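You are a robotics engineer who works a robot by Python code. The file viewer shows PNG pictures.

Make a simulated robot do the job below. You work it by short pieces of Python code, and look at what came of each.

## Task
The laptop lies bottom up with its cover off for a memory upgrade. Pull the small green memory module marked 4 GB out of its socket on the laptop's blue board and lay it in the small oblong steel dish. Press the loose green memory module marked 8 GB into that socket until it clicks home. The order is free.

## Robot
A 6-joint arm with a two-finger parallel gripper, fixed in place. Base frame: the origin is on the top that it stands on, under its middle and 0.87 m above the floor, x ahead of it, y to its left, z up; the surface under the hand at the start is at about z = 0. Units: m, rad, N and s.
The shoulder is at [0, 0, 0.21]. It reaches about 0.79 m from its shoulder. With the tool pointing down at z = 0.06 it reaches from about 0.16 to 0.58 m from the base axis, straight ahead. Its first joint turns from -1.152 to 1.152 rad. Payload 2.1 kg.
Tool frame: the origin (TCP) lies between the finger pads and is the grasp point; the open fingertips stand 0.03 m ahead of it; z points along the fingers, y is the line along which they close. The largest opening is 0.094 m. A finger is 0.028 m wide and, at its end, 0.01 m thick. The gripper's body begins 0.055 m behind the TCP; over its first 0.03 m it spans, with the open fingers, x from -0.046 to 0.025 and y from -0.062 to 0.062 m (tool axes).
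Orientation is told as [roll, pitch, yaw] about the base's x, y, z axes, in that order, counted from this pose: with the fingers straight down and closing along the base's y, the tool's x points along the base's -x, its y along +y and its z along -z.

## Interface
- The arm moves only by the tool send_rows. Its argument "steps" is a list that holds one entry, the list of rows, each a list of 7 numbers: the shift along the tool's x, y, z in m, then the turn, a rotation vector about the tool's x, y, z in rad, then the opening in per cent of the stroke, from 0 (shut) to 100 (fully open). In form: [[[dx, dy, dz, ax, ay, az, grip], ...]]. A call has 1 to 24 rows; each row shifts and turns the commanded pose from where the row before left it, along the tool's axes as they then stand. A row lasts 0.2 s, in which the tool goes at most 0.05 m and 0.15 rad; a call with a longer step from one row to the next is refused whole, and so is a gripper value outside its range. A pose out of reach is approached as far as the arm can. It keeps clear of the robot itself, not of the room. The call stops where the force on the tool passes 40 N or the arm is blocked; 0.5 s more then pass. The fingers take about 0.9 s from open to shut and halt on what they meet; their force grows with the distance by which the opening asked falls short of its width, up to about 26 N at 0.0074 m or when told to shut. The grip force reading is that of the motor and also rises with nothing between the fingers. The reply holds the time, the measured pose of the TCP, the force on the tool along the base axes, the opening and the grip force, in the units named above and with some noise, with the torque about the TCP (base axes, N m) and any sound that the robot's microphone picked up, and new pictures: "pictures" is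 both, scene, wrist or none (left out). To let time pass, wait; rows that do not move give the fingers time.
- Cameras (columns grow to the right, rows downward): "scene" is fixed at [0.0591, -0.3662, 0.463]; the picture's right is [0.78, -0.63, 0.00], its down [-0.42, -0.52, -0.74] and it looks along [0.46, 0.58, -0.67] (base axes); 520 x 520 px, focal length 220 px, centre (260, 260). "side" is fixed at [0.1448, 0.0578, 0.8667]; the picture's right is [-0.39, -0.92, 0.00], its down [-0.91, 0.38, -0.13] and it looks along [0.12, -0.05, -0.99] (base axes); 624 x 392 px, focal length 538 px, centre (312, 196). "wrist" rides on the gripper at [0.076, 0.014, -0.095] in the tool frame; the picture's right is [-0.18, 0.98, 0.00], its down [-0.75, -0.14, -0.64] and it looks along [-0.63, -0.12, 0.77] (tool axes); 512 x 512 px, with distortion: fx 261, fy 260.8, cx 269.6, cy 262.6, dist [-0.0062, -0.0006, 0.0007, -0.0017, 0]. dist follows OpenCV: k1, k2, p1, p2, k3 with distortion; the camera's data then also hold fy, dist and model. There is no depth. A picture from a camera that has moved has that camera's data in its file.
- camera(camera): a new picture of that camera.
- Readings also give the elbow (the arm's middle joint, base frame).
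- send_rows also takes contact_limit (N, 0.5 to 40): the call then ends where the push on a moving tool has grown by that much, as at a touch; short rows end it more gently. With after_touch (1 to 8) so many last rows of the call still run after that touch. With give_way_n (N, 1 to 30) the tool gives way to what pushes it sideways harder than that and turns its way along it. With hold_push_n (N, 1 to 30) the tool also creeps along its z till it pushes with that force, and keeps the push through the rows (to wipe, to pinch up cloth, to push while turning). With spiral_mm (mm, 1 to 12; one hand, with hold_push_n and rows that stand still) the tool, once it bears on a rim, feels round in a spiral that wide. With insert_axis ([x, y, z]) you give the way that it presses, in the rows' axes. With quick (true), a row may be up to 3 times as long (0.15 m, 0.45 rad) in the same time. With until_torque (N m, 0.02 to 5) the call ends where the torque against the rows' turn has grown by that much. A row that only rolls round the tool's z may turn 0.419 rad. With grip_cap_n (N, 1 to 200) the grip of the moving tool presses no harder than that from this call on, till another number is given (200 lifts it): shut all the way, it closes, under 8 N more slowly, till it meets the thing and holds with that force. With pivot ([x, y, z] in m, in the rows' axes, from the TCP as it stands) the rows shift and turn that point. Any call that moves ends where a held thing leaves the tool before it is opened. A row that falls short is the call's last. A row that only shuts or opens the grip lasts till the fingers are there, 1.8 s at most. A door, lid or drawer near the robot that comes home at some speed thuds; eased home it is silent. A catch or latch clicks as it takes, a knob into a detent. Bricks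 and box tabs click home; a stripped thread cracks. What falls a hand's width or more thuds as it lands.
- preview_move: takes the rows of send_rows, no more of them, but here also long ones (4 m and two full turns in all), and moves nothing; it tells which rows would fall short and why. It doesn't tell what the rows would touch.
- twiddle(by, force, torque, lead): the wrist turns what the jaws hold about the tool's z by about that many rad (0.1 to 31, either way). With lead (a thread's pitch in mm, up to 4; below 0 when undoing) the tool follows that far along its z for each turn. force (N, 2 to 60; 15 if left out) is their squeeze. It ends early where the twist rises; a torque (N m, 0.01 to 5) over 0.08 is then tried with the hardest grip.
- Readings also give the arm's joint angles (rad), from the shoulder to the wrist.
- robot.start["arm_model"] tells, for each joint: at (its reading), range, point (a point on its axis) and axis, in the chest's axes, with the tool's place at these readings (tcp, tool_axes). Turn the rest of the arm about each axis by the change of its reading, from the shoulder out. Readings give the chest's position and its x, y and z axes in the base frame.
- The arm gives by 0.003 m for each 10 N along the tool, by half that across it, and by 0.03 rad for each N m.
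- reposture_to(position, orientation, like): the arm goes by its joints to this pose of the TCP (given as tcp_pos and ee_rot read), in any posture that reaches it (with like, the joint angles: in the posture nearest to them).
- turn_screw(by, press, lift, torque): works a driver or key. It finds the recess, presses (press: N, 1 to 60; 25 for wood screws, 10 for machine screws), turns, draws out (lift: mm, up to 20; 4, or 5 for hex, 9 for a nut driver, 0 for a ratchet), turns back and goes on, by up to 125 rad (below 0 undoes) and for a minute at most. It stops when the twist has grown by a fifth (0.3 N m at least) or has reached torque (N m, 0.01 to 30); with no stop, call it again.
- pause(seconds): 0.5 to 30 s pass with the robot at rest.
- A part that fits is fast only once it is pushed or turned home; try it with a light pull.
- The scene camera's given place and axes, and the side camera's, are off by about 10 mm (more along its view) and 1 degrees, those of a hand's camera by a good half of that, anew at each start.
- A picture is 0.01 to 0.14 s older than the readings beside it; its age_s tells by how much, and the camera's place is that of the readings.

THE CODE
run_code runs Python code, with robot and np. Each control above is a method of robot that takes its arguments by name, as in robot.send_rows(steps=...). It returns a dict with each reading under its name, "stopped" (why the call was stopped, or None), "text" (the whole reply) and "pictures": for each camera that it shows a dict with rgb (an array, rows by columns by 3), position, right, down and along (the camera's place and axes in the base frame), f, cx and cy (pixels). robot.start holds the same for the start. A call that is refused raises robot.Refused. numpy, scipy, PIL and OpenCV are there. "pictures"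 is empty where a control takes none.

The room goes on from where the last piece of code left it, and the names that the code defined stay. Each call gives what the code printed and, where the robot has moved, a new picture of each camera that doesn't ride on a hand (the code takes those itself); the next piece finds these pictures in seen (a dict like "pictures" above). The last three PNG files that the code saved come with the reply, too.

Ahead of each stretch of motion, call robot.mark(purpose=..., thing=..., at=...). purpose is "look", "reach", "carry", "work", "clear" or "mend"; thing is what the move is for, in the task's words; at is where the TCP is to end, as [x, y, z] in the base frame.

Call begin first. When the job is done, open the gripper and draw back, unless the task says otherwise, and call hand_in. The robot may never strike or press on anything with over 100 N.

Request:
begin()

```text
The code runs in /workdir/runs/start0.
t: 0.0
tcp_pos: [0.203, 0.1711, 0.1912]
ee_rot: [-0.001, 0.001, -0.002]
force: [0.2, -0.2, 0.0]
wrist_torque: [-0.03, 0.0, -0.04]
grip_width: 0.0939
grasp_force: 0.0
joint angles: [-0.7, -0.318, 0.0, 1.815, 0.0, 1.571, 0.7]
elbow: [-0.0583, -0.0508, 0.4473]
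chest position: [-0.0002, -0.0003, 0.21]
chest axes: [[1.0, -0.0004, 0.0], [0.0004, 1.0, 0.0], [0.0, 0.0, 1.0]]
at 0 s; pictures: scene, side
```

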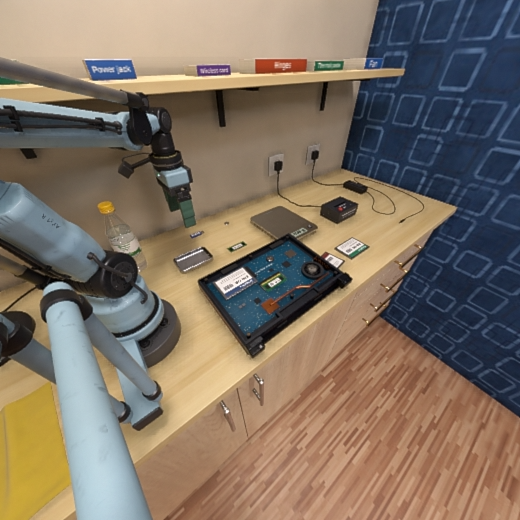

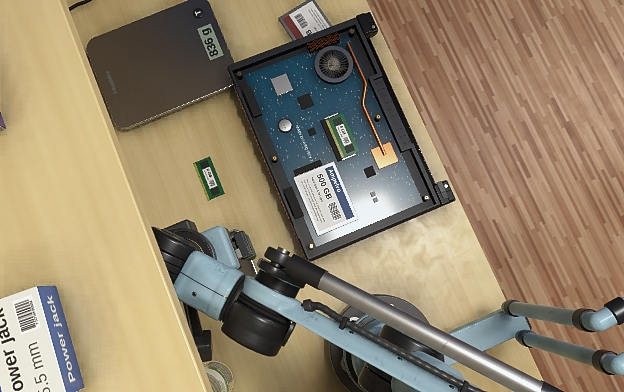

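```python
from PIL import Image
import cv2
print(robot.start.keys())
for k,v in robot.start.items():
    if k not in ('pictures',): print(k, v)
P=robot.start['pictures']
for k,v in P.items():
    print(k,{a:b for a,b in v.items() if a!='rgb'})
def crop(img,x0,y0,x1,y1,s,name):
    im=Image.fromarray(np.asarray(img).astype(np.uint8)).crop((x0,y0,x1,y1)).resize((int((x1-x0)*s),int((y1-y0)*s)),Image.BICUBIC); im.save(name)
crop(P['side']['rgb'],170,80,410,280,5,'a.png')
crop(P['scene']['rgb'],160,210,360,360,6,'b.png')
r=robot.camera(camera='wrist')
w=r['pictures']['wrist']
print({a:b for a,b in w.items() if a!='rgb'})
crop(w['rgb'],0,0,512,512,2,'c.png')
```

```text
dict_keys(['stopped', 'text', 't', 'tcp_pos', 'ee_rot', 'force', 'wrist_torque', 'grip_width', 'grasp_force', 'joint angles', 'elbow', 'chest position', 'chest axes', 'pictures', 'arm_model'])
stopped None
text t: 0.0
tcp_pos: [0.203, 0.1711, 0.1912]
ee_rot: [-0.001, 0.001, -0.002]
force: [0.2, -0.2, 0.0]
wrist_torque: [-0.03, 0.0, -0.04]
grip_width: 0.0939
grasp_force: 0.0
joint angles: [-0.7, -0.318, 0.0, 1.815, 0.0, 1.571, 0.7]
elbow: [-0.0583, -0.0508, 0.4473]
chest position: [-0.0002, -0.0003, 0.21]
chest axes: [[1.0, -0.0004, 0.0], [0.0004, 1.0, 0.0], [0.0, 0.0, 1.0]]
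t 0.0
tcp_pos [0.203, 0.1711, 0.1912]
ee_rot [-0.001, 0.001, -0.002]
force [0.2, -0.2, 0.0]
wrist_torque [-0.03, 0.0, -0.04]
grip_width 0.0939
grasp_force 0.0
joint angles [-0.7, -0.318, 0.0, 1.815, 0.0, 1.571, 0.7]
elbow [-0.0583, -0.0508, 0.4473]
chest position [-0.0002, -0.0003, 0.21]
chest axes [[1.0, -0.0004, 0.0], [0.0004, 1.0, 0.0], [0.0, 0.0, 1.0]]
arm_model {'at': [-0.69935, -0.31713, 0.0, 1.81514, -0.0007, 1.57027, 0.70005], 'range': [[-1.11701, 1.11701], [-0.90757, 1.46608], [0.0, 0.0], [0.48869, 2.9147], [-2.86234, 2.86234], [-2.00713, 2.00713], [-3.00197, 3.00197]], 'point': [[0.0, 0.0, -0.11], [0.0, 0.0, 0.0], [-0.0179, -0.0151, 0.0713], [-0.0596, -0.0502, 0.2376], [0.126, 0.106, 0.1771], [0.2025, 0.1704, 0.1771], [0.2026, 0.1703, 0.1161]], 'axis': [[0.0, 0.0, -1.0], [0.0, 0.0, 0.0], [0.0, 0.0, 0.0], [0.0, 0.0, 0.0], [0.7652, 0.6438, 0.0], [-0.6438, 0.7652, -0.0007], [0.0008, -0.0002, -1.0]], 'slides': [False, False, False, False, False, False, False], 'tcp': [0.2027, 0.1703, -0.0189], 'tool_axes': [[-1.0, 0.0006, -0.0008], [0.0006, 1.0, -0.0002], [0.0008, -0.0002, -1.0]]}
scene {'position': array([ 0.0591, -0.3662,  0.463 ]), 'right': array([ 0.7795, -0.6264,  0.    ]), 'down': array([-0.4208, -0.5236, -0.7408]), 'along': array([ 0.4641,  0.5775, -0.6717]), 'f': 220.4, 'cx': 260.0, 'cy': 260.0, 'age_s': 0.053}
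wrist {'position': array([0.128 , 0.185 , 0.2867]), 'right': array([1.845e-01, 9.828e-01, 2.000e-04]), 'down': array([ 0.7529, -0.1415,  0.6426]), 'along': array([ 0.6317, -0.1184, -0.7662]), 'f': 261.0, 'cx': 269.6, 'cy': 262.6, 'fy': 260.8, 'dist': array([-0.0062, -0.0006,  0.0007, -0.0017,  0.    ]), 'model': 'radial', 'age_s': 0.041}
side {'position': array([0.1448, 0.0578, 0.8667]), 'right': array([-0.3857, -0.9226,  0.    ]), 'down': array([-0.9144,  0.3823, -0.1334]), 'along': array([ 0.123 , -0.0514, -0.9911]), 'f': 538.5, 'cx': 312.0, 'cy': 196.0, 'age_s': 0.114}
{'position': array([0.128 , 0.185 , 0.2867]), 'right': array([1.845e-01, 9.828e-01, 2.000e-04]), 'down': array([ 0.7529, -0.1415,  0.6426]), 'along': array([ 0.6317, -0.1184, -0.7662]), 'f': 261.0, 'cx': 269.6, 'cy': 262.6, 'fy': 260.8, 'dist': array([-0.0062, -0.0006,  0.0007, -0.0017,  0.    ]), 'model': 'radial', 'age_s': 0.041}
at 0 s; pictures: a.png, b.png, c.png
```

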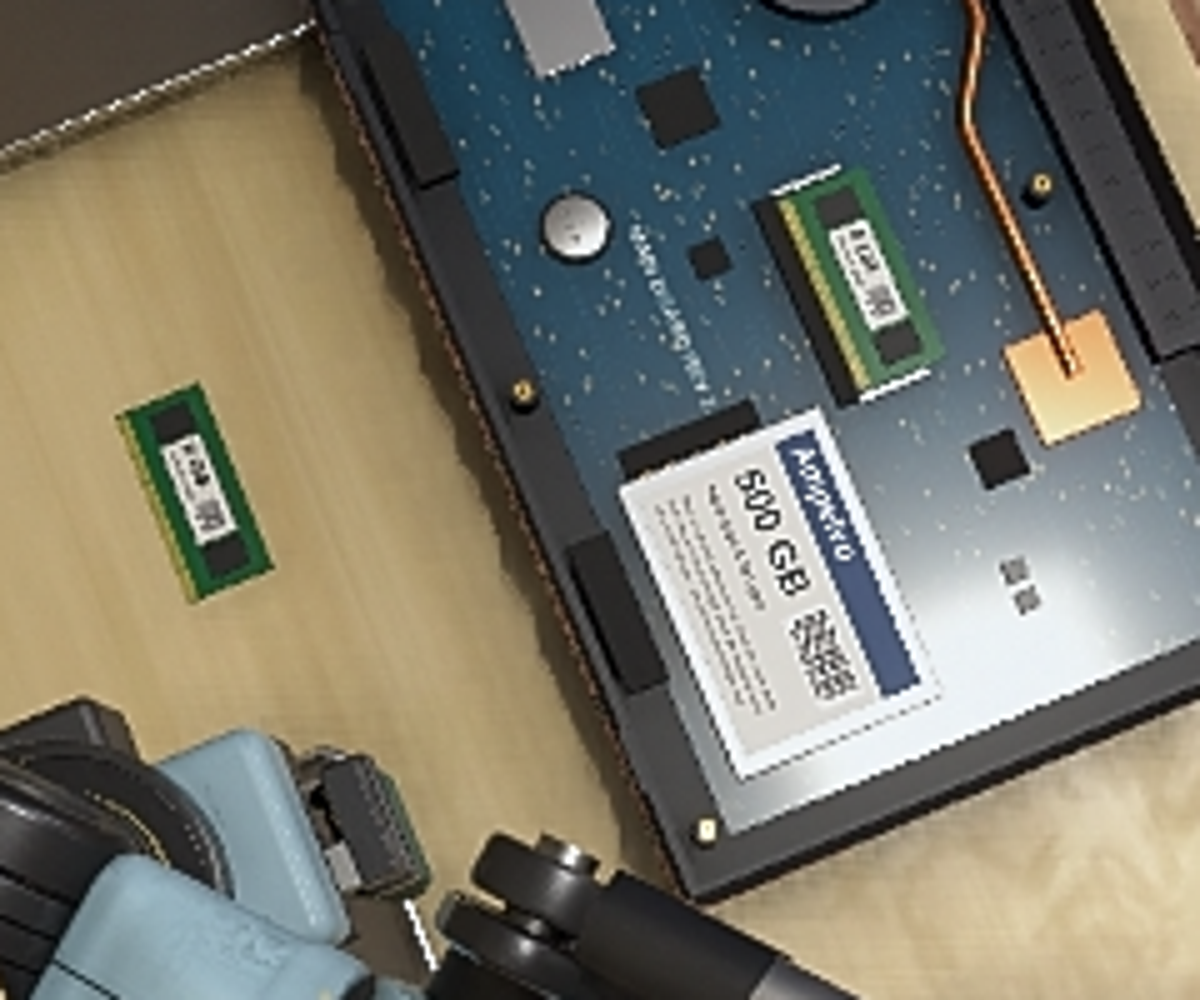

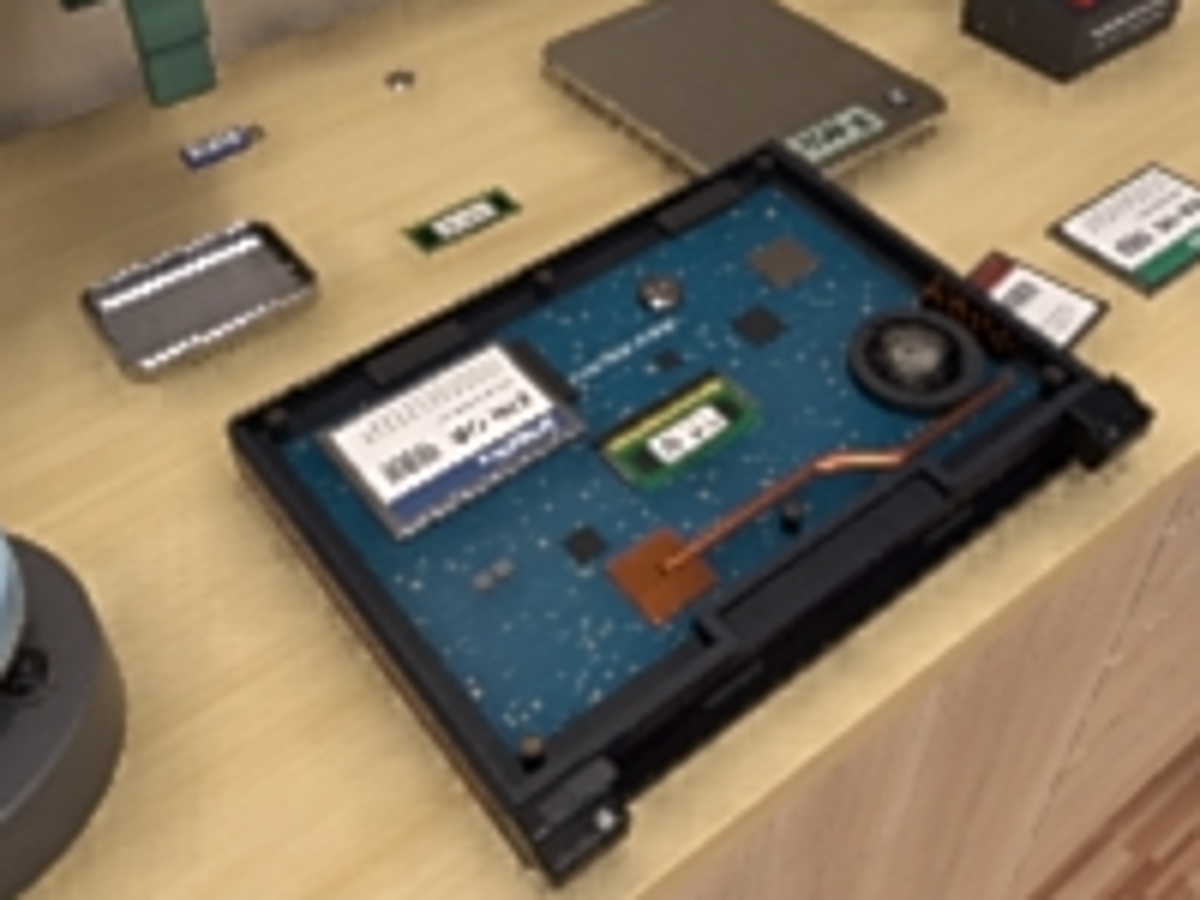

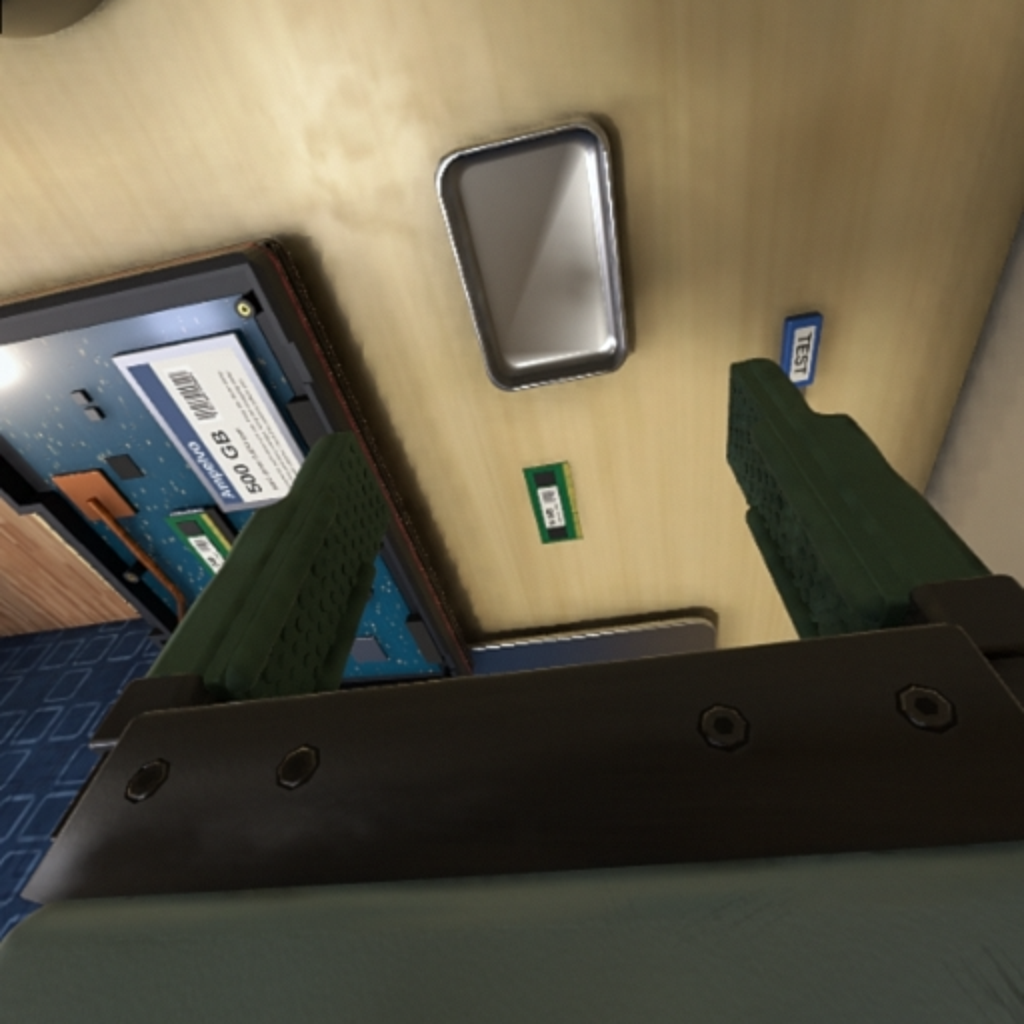

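```python
def avg(cam,n=8):
    acc=None
    for i in range(n):
        p=robot.camera(camera=cam)['pictures'][cam]
        a=np.asarray(p['rgb']).astype(float)
        acc=a if acc is None else acc+a
    p=dict(p); p['rgb']=acc/n
    return p
def ray(c,u,v):
    if 'dist' in c:
        K=np.array([[c['f'],0,c['cx']],[0,c['fy'],c['cy']],[0,0,1]])
        x,y=cv2.undistortPoints(np.array([[[u,v]]],float),K,np.array(c['dist']))[0,0]
    else:
        x,y=(u-c['cx'])/c['f'],(v-c['cy'])/c['f']
    d=np.array(c['along'])+x*np.array(c['right'])+y*np.array(c['down'])
    return np.array(c['position']),d/np.linalg.norm(d)
def onz(c,u,v,z):
    o,d=ray(c,u,v); return o+d*(z-o[2])/d[2]
def proj(c,p):
    q=np.array(p)-np.array(c['position'])
    X=np.array([q@c['right'],q@c['down'],q@c['along']])
    if 'dist' in c:
        K=np.array([[c['f'],0,c['cx']],[0,c['fy'],c['cy']],[0,0,1]])
        return cv2.projectPoints(X[None],np.zeros(3),np.zeros(3),K,np.array(c['dist']))[0][0,0]
    return np.array([c['cx']+c['f']*X[0]/X[2],c['cy']+c['f']*X[1]/X[2]])
def tri(obs):
    A=np.zeros((3,3));b=np.zeros(3)
    for c,u,v in obs:
        o,d=ray(c,u,v);M=np.eye(3)-np.outer(d,d);A+=M;b+=M@o
    p=np.linalg.solve(A,b)
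    return p,[np.round(proj(c,p)-[u,v],1) for c,u,v in obs]
from PIL import ImageDraw
def zoom(c,x0,y0,x1,y1,s,name,step=10,gamma=1.0,marks=()):
    img=c['rgb'] if isinstance(c,dict) else c
    a=(255*(np.clip(np.asarray(img),0,255)/255.)**gamma).astype(np.uint8)
    im=Image.fromarray(a).crop((x0,y0,x1,y1)).resize((int((x1-x0)*s),int((y1-y0)*s)),Image.LANCZOS)
    d=ImageDraw.Draw(im)
    for x in range((x0//step+1)*step,x1,step):
        X=(x-x0+0.5)*s; d.line([(X,0),(X,8)],fill=(255,0,0)); d.text((X+2,8),str(x),fill=(255,0,0))
    for y in range((y0//step+1)*step,y1,step):
        Y=(y-y0+0.5)*s; d.line([(0,Y),(8,Y)],fill=(255,0,0)); d.text((10,Y-5),str(y),fill=(255,0,0))
    for (u,v) in marks:
        X,Y=(u-x0+0.5)*s,(v-y0+0.5)*s
        d.line([(X-5,Y),(X+5,Y)],fill=(255,0,255)); d.line([(X,Y-5),(X,Y+5)],fill=(255,0,255))
    im.save(name)
S0=avg('side');C0=avg('scene');W0=avg('wrist')
zoom(S0,310,100,374,170,16,'a.png')
zoom(C0,250,262,298,300,24,'b.png')
zoom(W0,60,220,140,300,13,'c.png')
```

```text
at 0 s; pictures: a.png, b.png, c.png
```

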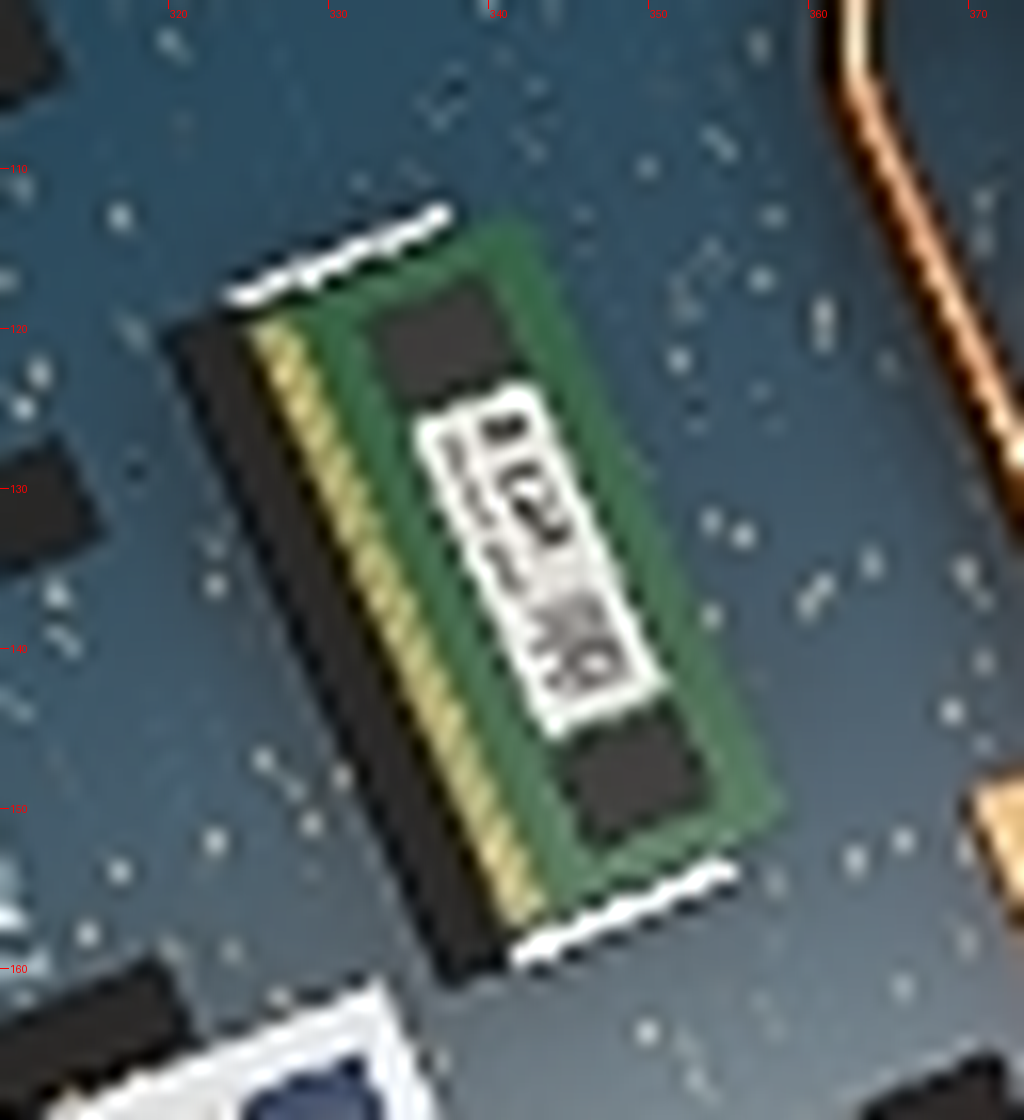

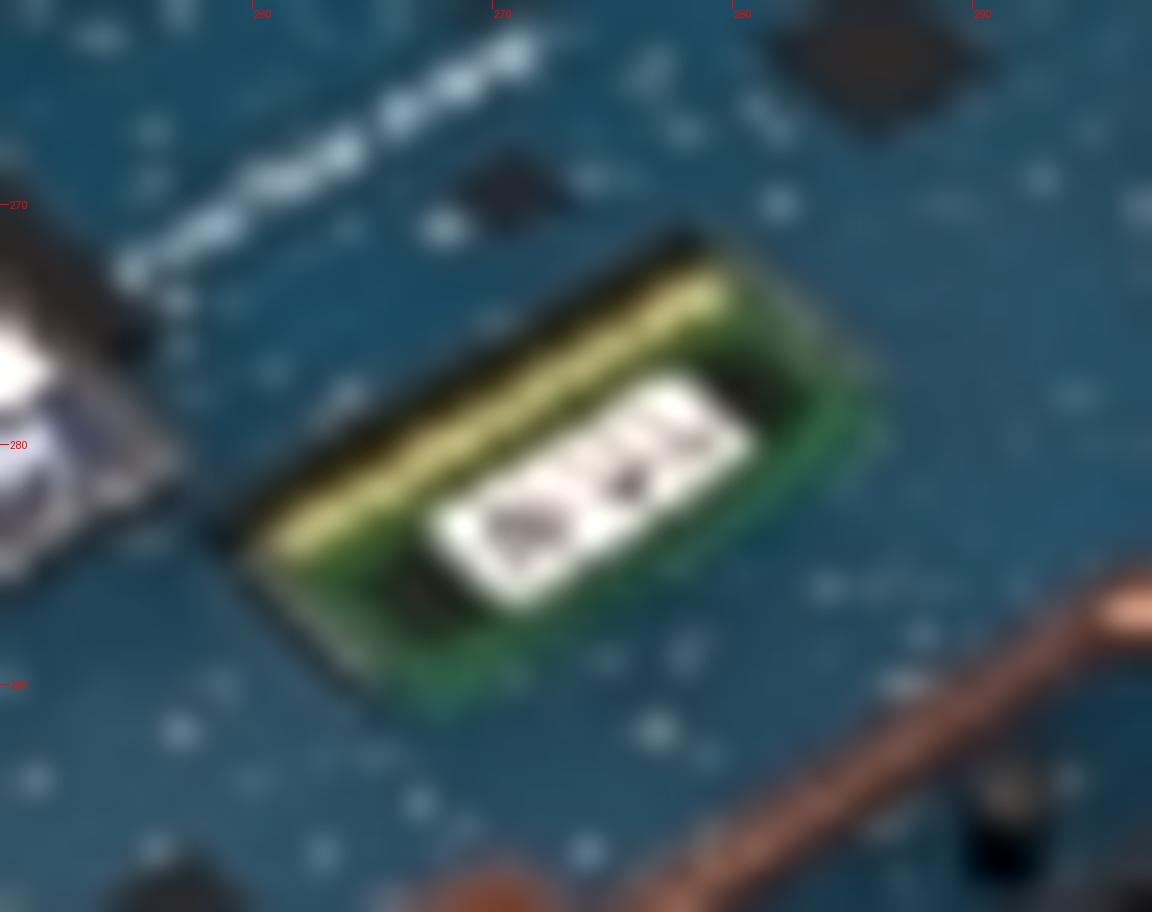

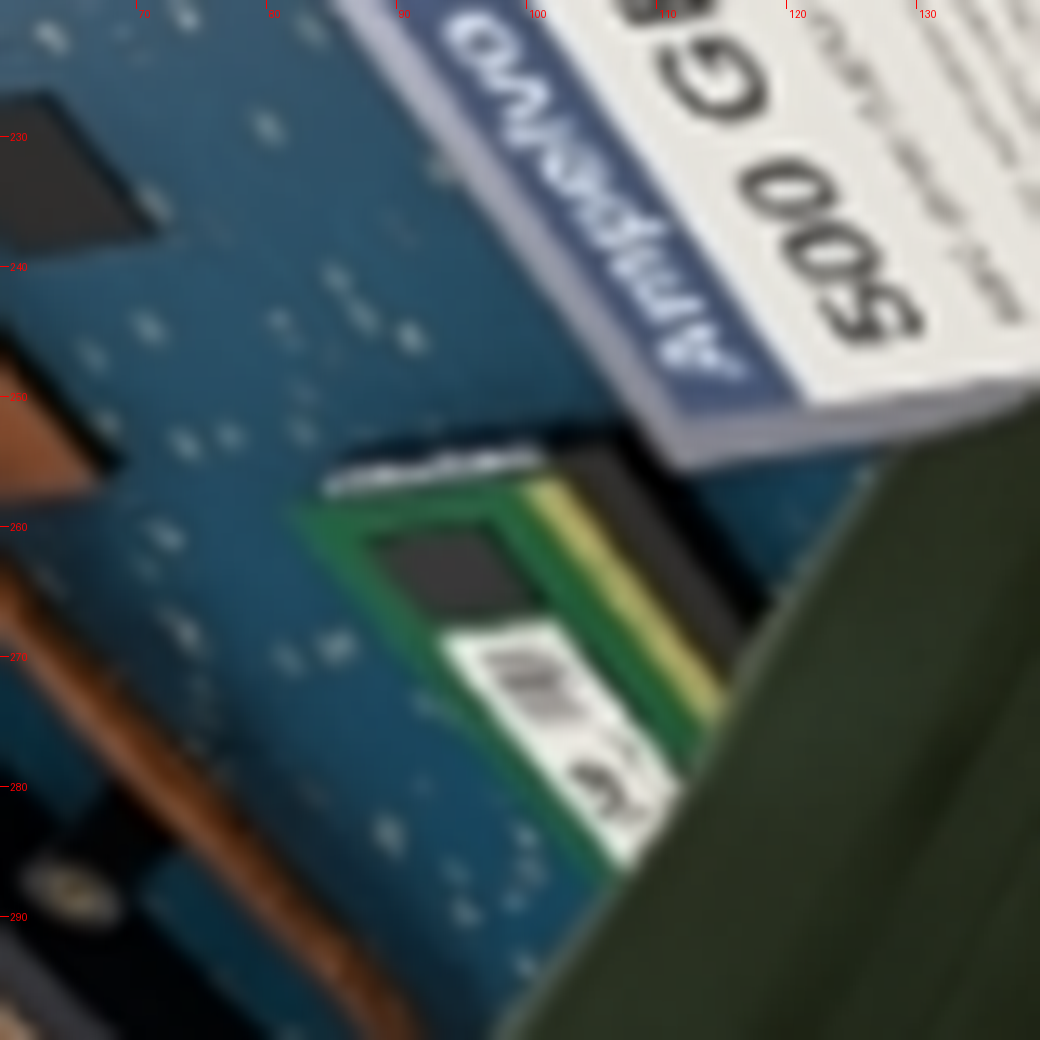

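```python
zoom(S0,180,145,240,210,16,'a.png')
zoom(W0,250,220,310,285,16,'b.png')
zoom(C0,220,232,256,260,30,'c.png')
# fitted module label corners
print(tri([(S0,344,145.5),(C0,267,283.2),(W0,102,267)]))
print(tri([(S0,351.3,142.3),(C0,271,287),(W0,93,268.5)]))
print(tri([(S0,335.2,126),(C0,277.5,276.6)]))
print(tri([(S0,342.6,123),(C0,281.2,280)]))
```

```text
(array([ 0.30984659, -0.07056417,  0.02715651]), [array([ 2.3, -4.7]), array([-3.1,  0.6]), array([2.3, 0.4])])
(array([ 0.31080079, -0.08486976,  0.0251508 ]), [array([ 2.9, -5.1]), array([-3.3,  0.3]), array([ 2.8, -0. ])])
(array([ 0.34810944, -0.06873572,  0.02379072]), [array([ 0.6, -5.7]), array([-3.2,  1. ])])
(array([ 0.34897523, -0.08237793,  0.02101861]), [array([ 0.7, -5.9]), array([-3.4,  1. ])])
at 0 s; pictures: a.png, b.png, c.png
```

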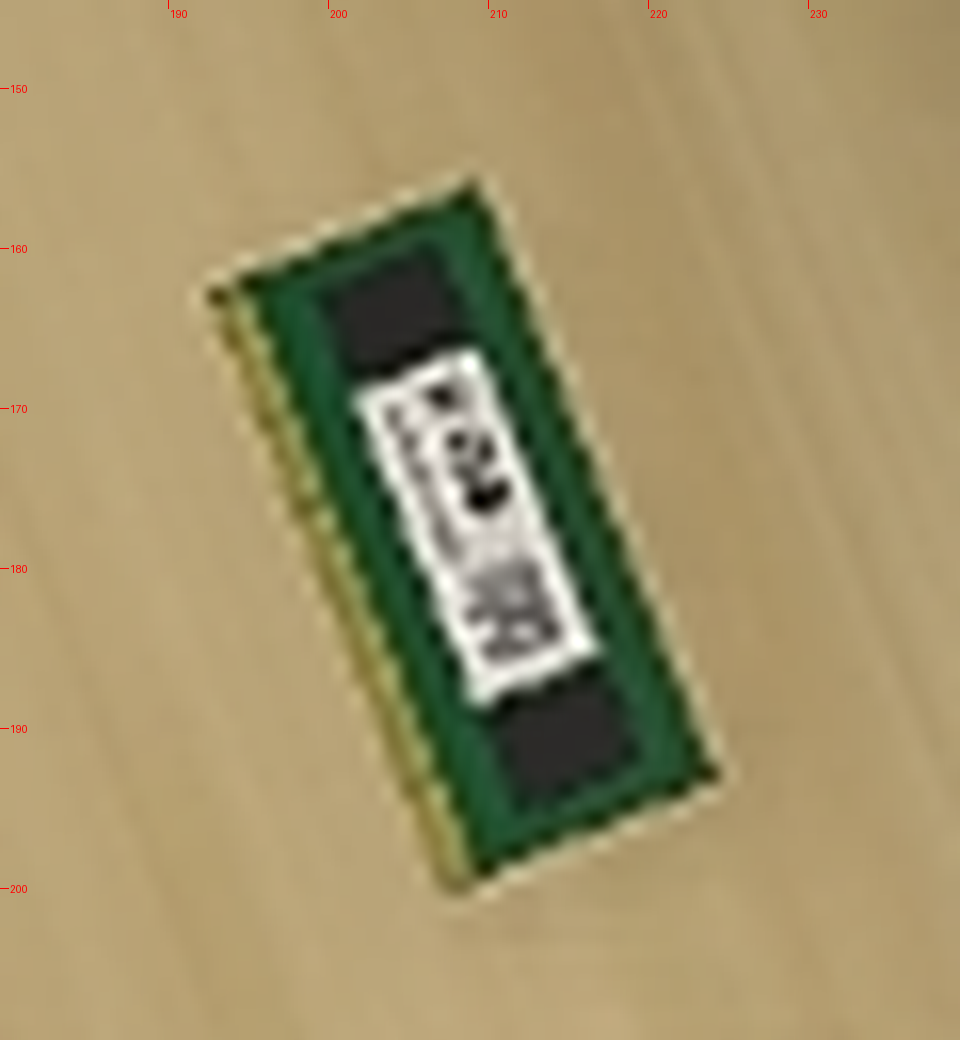

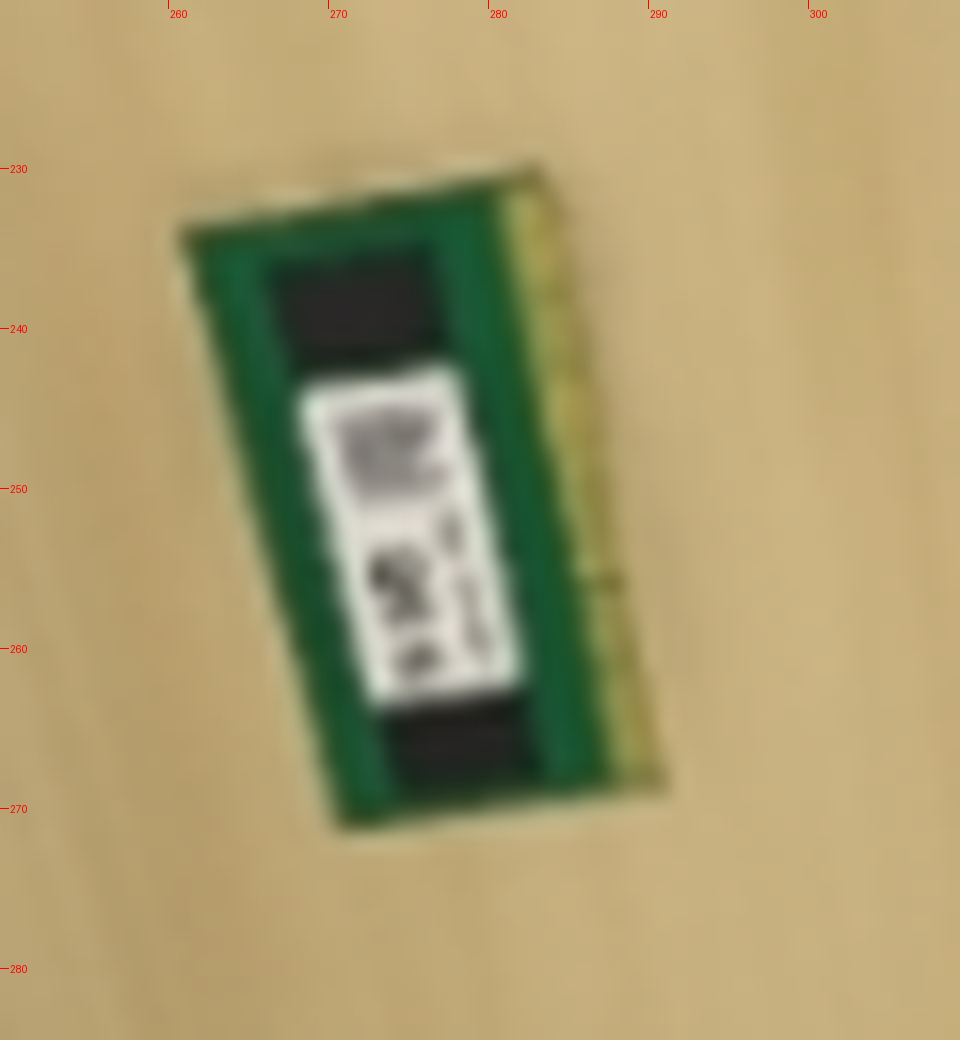

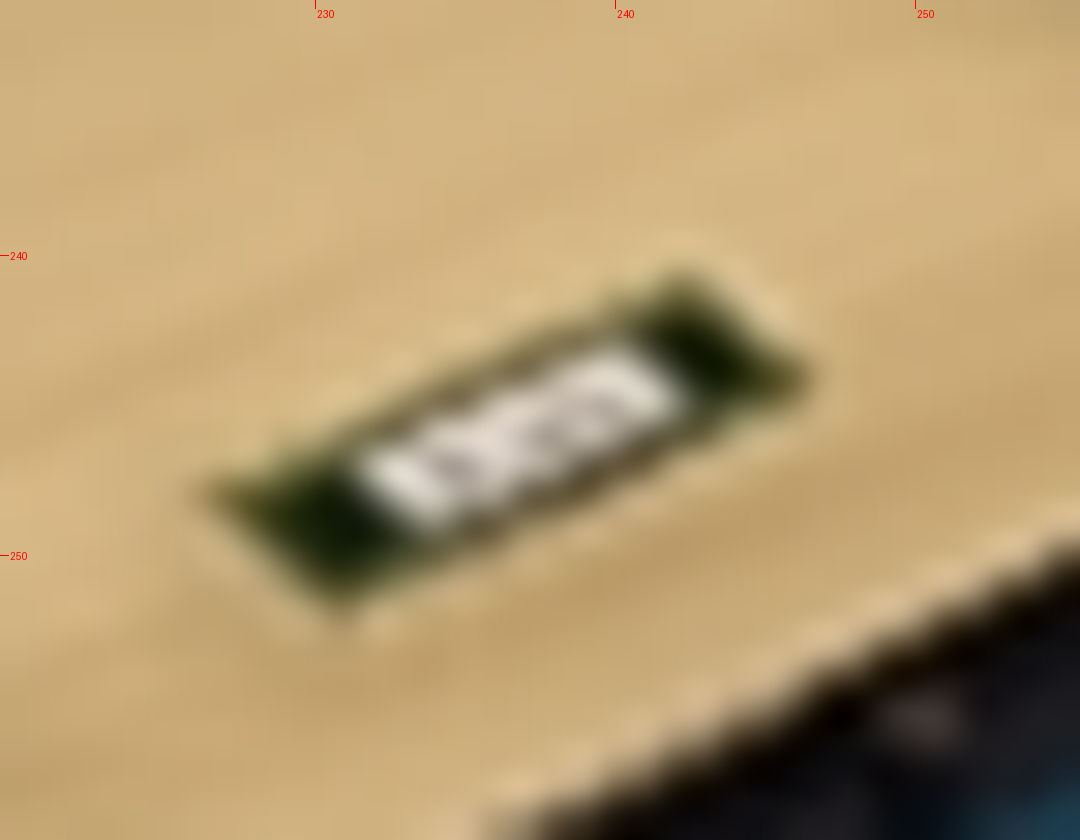

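```python
np.set_printoptions(precision=4,suppress=True)
Ls=[(192.2,162.6),(209.3,155.5),(224.6,193.2),(207.3,200.5)]
Lw=[(291.3,269.2),(270.5,271.6),(260.5,233.7),(283.6,229.8)]
for z in (0.003,):
    A=np.array([onz(S0,*p,z) for p in Ls]);B=np.array([onz(W0,*p,z) for p in Lw])
    print(A,A.mean(0));print(B,B.mean(0))
    print([np.linalg.norm(A[i]-A[i-1]) for i in range(4)],[np.linalg.norm(B[i]-B[i-1]) for i in range(4)])
for a,b in zip(Ls,Lw): print(tri([(S0,*a),(W0,*b)]))
Fs=[(324.7,120),(342,112.5),(358.8,150.3),(341.3,158)]
for z in (0.02,0.025):
    A=np.array([onz(S0,*p,z) for p in Fs]);print(A,A.mean(0),[np.linalg.norm(A[i]-A[i-1]) for i in range(4)])
for p in [(218,78),(303,57),(316,184),(246,198)]: print(onz(W0,*p,0.015))
zoom(W0,150,150,430,360,4,'a.png',step=20,gamma=0.6)
zoom(S0,220,0,470,270,4,'b.png',step=20,gamma=0.8)
```

```text
[[0.3781 0.1722 0.003 ]
 [0.3784 0.1421 0.003 ]
 [0.3108 0.1418 0.003 ]
 [0.3105 0.172  0.003 ]] [0.3445 0.157  0.003 ]
[[0.38   0.1698 0.003 ]
 [0.379  0.1393 0.003 ]
 [0.3116 0.1386 0.003 ]
 [0.3112 0.169  0.003 ]] [0.3454 0.1542 0.003 ]
[np.float64(0.06764320739406735), np.float64(0.03002571256818305), np.float64(0.06758664993969099), np.float64(0.030160358717632067)] [np.float64(0.06883737244666914), np.float64(0.030510444986160765), np.float64(0.06746703657881653), np.float64(0.030386532073189206)]
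(array([0.3767, 0.1708, 0.0071]), [array([0.5, 0. ]), array([0.6, 0.1])])
(array([0.3771, 0.1408, 0.0059]), [array([0.7, 0.1]), array([0.8, 0.2])])
(array([0.3093, 0.1403, 0.0076]), [array([0.7, 0.2]), array([0.9, 0.4])])
(array([0.3092, 0.1703, 0.0069]), [array([0.8, 0.1]), array([0.9, 0.3])])
[[ 0.3564 -0.0529  0.02  ]
 [ 0.3571 -0.0836  0.02  ]
 [ 0.2892 -0.0839  0.02  ]
 [ 0.2884 -0.0531  0.02  ]] [ 0.3228 -0.0684  0.02  ] [np.float64(0.0679372717849081), np.float64(0.030726781684344878), np.float64(0.06789640275957451), np.float64(0.030858937547307452)]
[[ 0.3551 -0.0522  0.025 ]
 [ 0.3558 -0.0828  0.025 ]
 [ 0.2883 -0.0831  0.025 ]
 [ 0.2876 -0.0524  0.025 ]] [ 0.3217 -0.0676  0.025 ] [np.float64(0.06753608321879898), np.float64(0.030545331455903015), np.float64(0.0674954555364756), np.float64(0.030676706901581075)]
[0.1413 0.1379 0.015 ]
[0.1404 0.2109 0.015 ]
[0.2517 0.2132 0.015 ]
[0.2538 0.1345 0.015 ]
at 0 s; pictures: a.png, b.png
```

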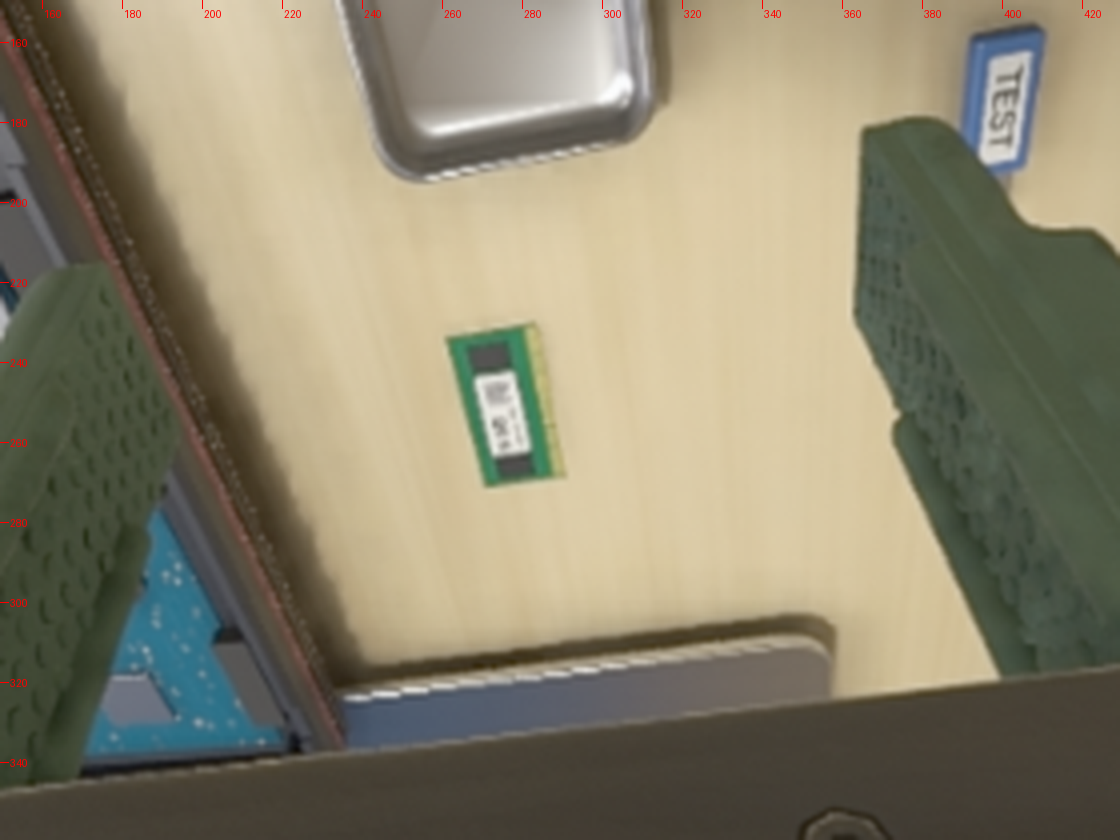

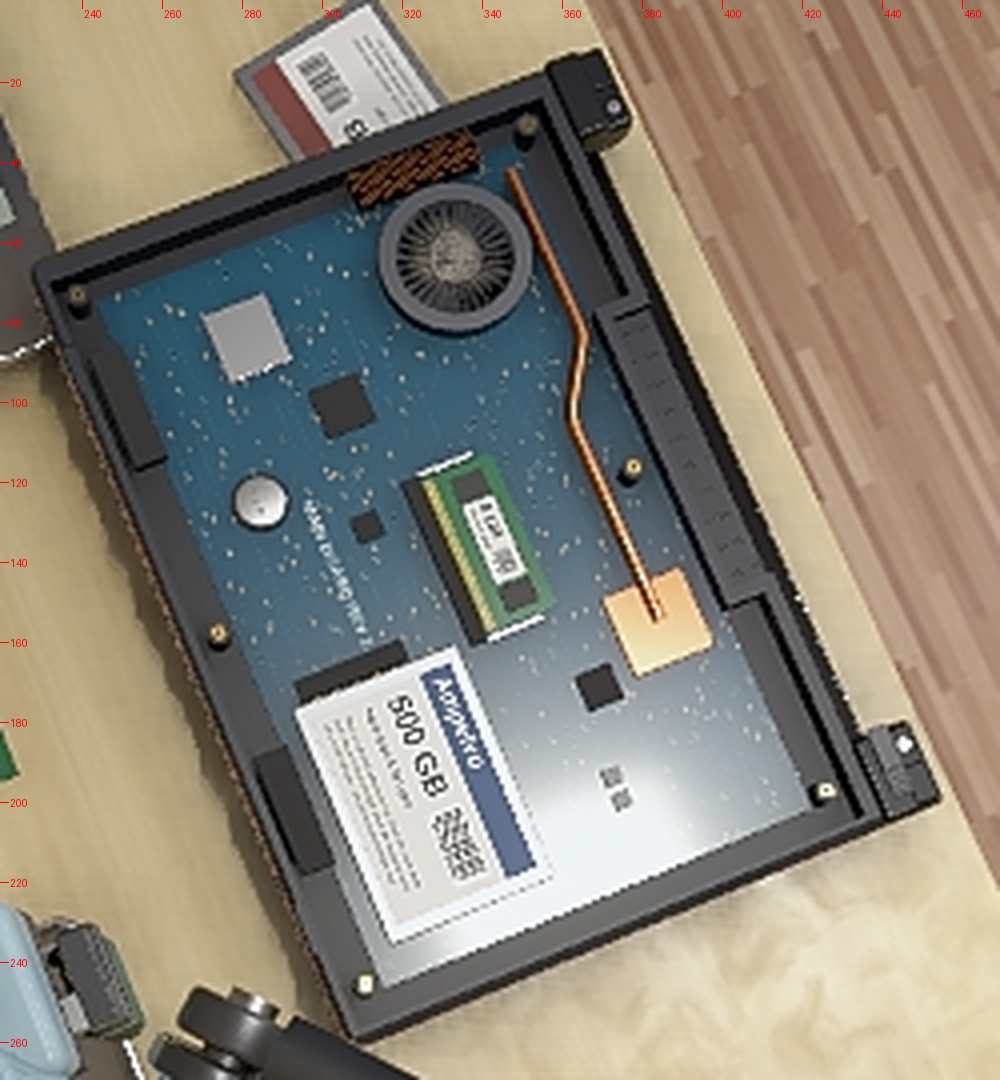

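```python
from scipy.spatial.transform import Rotation as Rot, Slerp
R0=np.diag([-1.,1,-1])
def Rof(e): return Rot.from_euler('xyz',e).as_matrix()@R0
cmd={'p':np.array([0.2027,0.1707,0.1911]),'R':Rof([0,0.0008,-0.001]),'g':100.}
last=robot.start
def show(r):
    print(r['text'])
def rows_from(poses):
    p,R=cmd['p'].copy(),cmd['R'].copy();rows=[]
    for (q,Q,g) in poses:
        rows.append([*(R.T@(q-p)),*Rot.from_matrix(R.T@Q).as_rotvec(),float(np.clip(g,0,100))]);p,R=q,Q
    return [[float(x) for x in r] for r in rows]
def ease(n):
    t=np.arange(1,n+1)/n; return 0.5-0.5*np.cos(np.pi*t)
def bez(pts,s):
    pts=[np.array(p,float) for p in pts]
    while len(pts)>1: pts=[a*(1-s)+b*s for a,b in zip(pts[:-1],pts[1:])]
    return pts[0]
def plan(to,e=None,g=None,via=(),n=None,v=0.035):
    pts=[cmd['p']]+list(via)+[to]
    ss=np.linspace(0,1,400);C=np.array([bez(pts,s) for s in ss]);L=np.r_[0,np.cumsum(np.linalg.norm(np.diff(C,axis=0),axis=1))]
    Q=cmd['R'] if e is None else Rof(e); g=cmd['g'] if g is None else g
    ang=Rot.from_matrix(cmd['R'].T@Q).magnitude()
    if n is None: n=int(max(2,np.ceil(L[-1]*1.57/v),np.ceil(ang*1.57/0.14)))
    sl=Slerp([0,1],Rot.from_matrix([cmd['R'],Q]))
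    out=[]
    for u in ease(n):
        u=min(u,1.0)
        s=np.interp(u*L[-1],L,ss) if L[-1]>1e-9 else u
        out.append((bez(pts,s),sl(u).as_matrix(),g))
    return out
def run(poses,**kw):
    global last
    r=robot.send_rows(steps=[rows_from(poses)],**kw)
    cmd['p'],cmd['R'],cmd['g']=poses[-1][0].copy(),poses[-1][1].copy(),poses[-1][2]
    last=r;show(r);return r
T=[0.322,-0.069,0.10]
robot.mark(purpose='reach',thing='memory module marked 4 GB',at=T)
r=run(plan(T,e=[0,0,0],via=[[0.315,-0.055,0.17]]))
W1=avg('wrist');print({a:b for a,b in W1.items() if a!='rgb'})
zoom(W1,0,0,512,512,2,'a.png',step=50)
zoom(W1,200,100,330,240,8,'b.png',gamma=0.7)
```

```text
t: 3.1
tcp_pos: [0.3213, -0.068, 0.0998]
ee_rot: [-0.001, 0.001, 0.0]
force: [-0.6, 0.0, -0.6]
wrist_torque: [0.0, 0.01, -0.01]
grip_width: 0.0939
grasp_force: 0.0
joint angles: [0.209, 0.15, 0.0, 2.269, 0.0, 1.571, -0.209]
elbow: [0.0369, -0.0063, 0.4569]
joints allow a turn about the tool's z of: [3.142, -2.793]
chest position: [-0.0002, -0.0003, 0.21]
chest axes: [[1.0, 0.0, 0.0], [0.0, 1.0, 0.0], [0.0, 0.0, 1.0]]
{'position': array([ 0.2465, -0.0539,  0.1964]), 'right': array([0.1853, 0.9827, 0.0003]), 'down': array([ 0.7534, -0.1421,  0.642 ]), 'along': array([ 0.631 , -0.1188, -0.7667]), 'f': 261.0, 'cx': 269.6, 'cy': 262.6, 'fy': 260.8, 'dist': array([-0.0062, -0.0006,  0.0007, -0.0017,  0.    ]), 'model': 'radial', 'age_s': 0.023}
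at 3 s; pictures: scene, side, a.png, b.png
```

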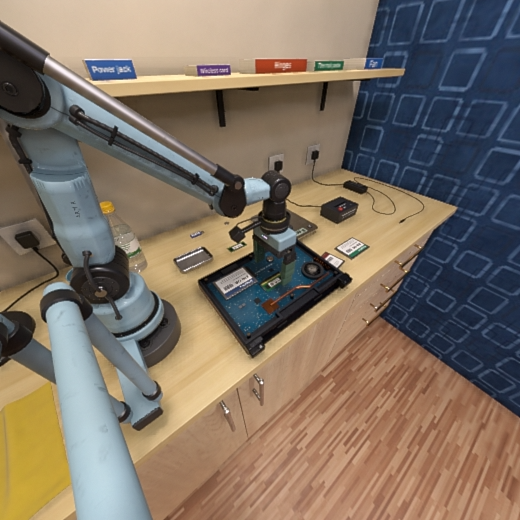

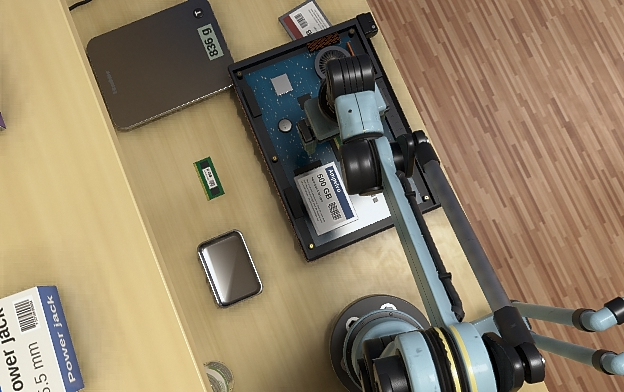

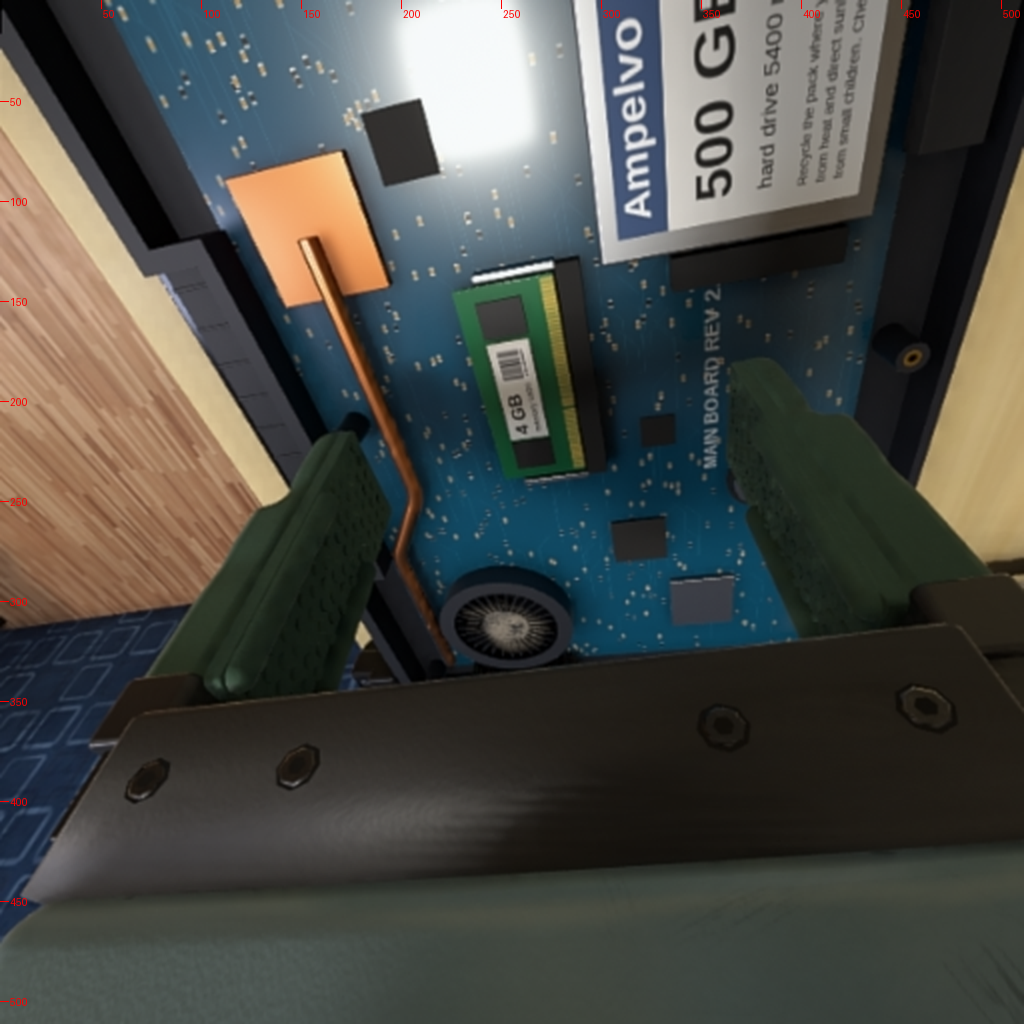

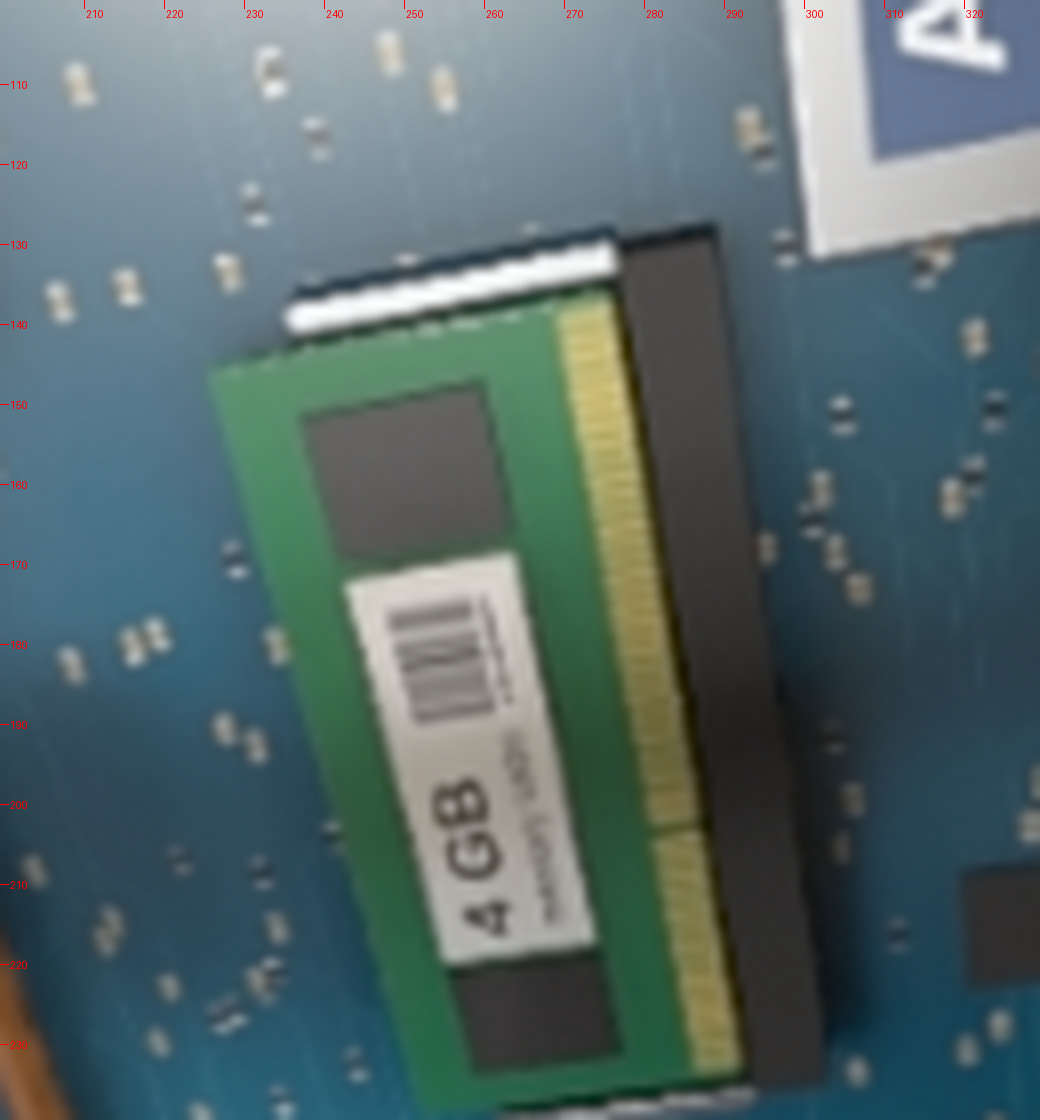

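```python
def projN(c,P):
    q=np.asarray(P,float)-np.array(c['position'])
    X=np.stack([q@c['right'],q@c['down'],q@c['along']],-1)
    x,y=X[...,0]/X[...,2],X[...,1]/X[...,2]
    if 'dist' in c:
        k1,k2,p1,p2,k3=c['dist'];r2=x*x+y*y;k=1+k1*r2+k2*r2*r2
        x,y=x*k+2*p1*x*y+p2*(r2+2*x*x),y*k+p1*(r2+2*y*y)+2*p2*x*y
    return np.stack([c['cx']+c['f']*x,c['cy']+c.get('fy',c['f'])*y],-1)
def rect(c,x0,x1,y0,y1,z,res):
    # rows = x, cols = y
    xs=np.arange(x0,x1,res);ys=np.arange(y0,y1,res)
    X,Y=np.meshgrid(xs,ys,indexing='ij')
    uv=projN(c,np.stack([X,Y,np.full_like(X,z)],-1)).astype(np.float32)
    return cv2.remap(np.asarray(c['rgb'],np.float32),uv[...,0],uv[...,1],cv2.INTER_CUBIC)
def rectsave(c,x0,x1,y0,y1,z,res,name,gamma=0.7,step=0.005):
    a=rect(c,x0,x1,y0,y1,z,res)
    im=Image.fromarray((255*(np.clip(a,0,255)/255)**gamma).astype(np.uint8));d=ImageDraw.Draw(im)
    for x in np.arange(np.ceil(x0/step)*step,x1,step):
        Y=(x-x0)/res;d.line([(0,Y),(10,Y)],fill=(255,0,0));d.text((12,Y-5),'%.0f'%(x*1000),fill=(255,0,0))
    for y in np.arange(np.ceil(y0/step)*step,y1,step):
        X=(y-y0)/res;d.line([(X,0),(X,10)],fill=(255,0,0));d.text((X+2,10),'%.0f'%(y*1000),fill=(255,0,0))
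    if name: im.save(name)
    return im
S1=avg('side');C1=avg('scene')
zoom(W1,218,118,302,178,13,'a.png',gamma=0.7)
zoom(W1,236,200,312,256,14,'b.png',gamma=0.55)
rectsave(W1,0.275,0.375,-0.10,-0.03,0.022,0.0001,'c.png')
```

```text
at 3 s; pictures: a.png, b.png, c.png
```

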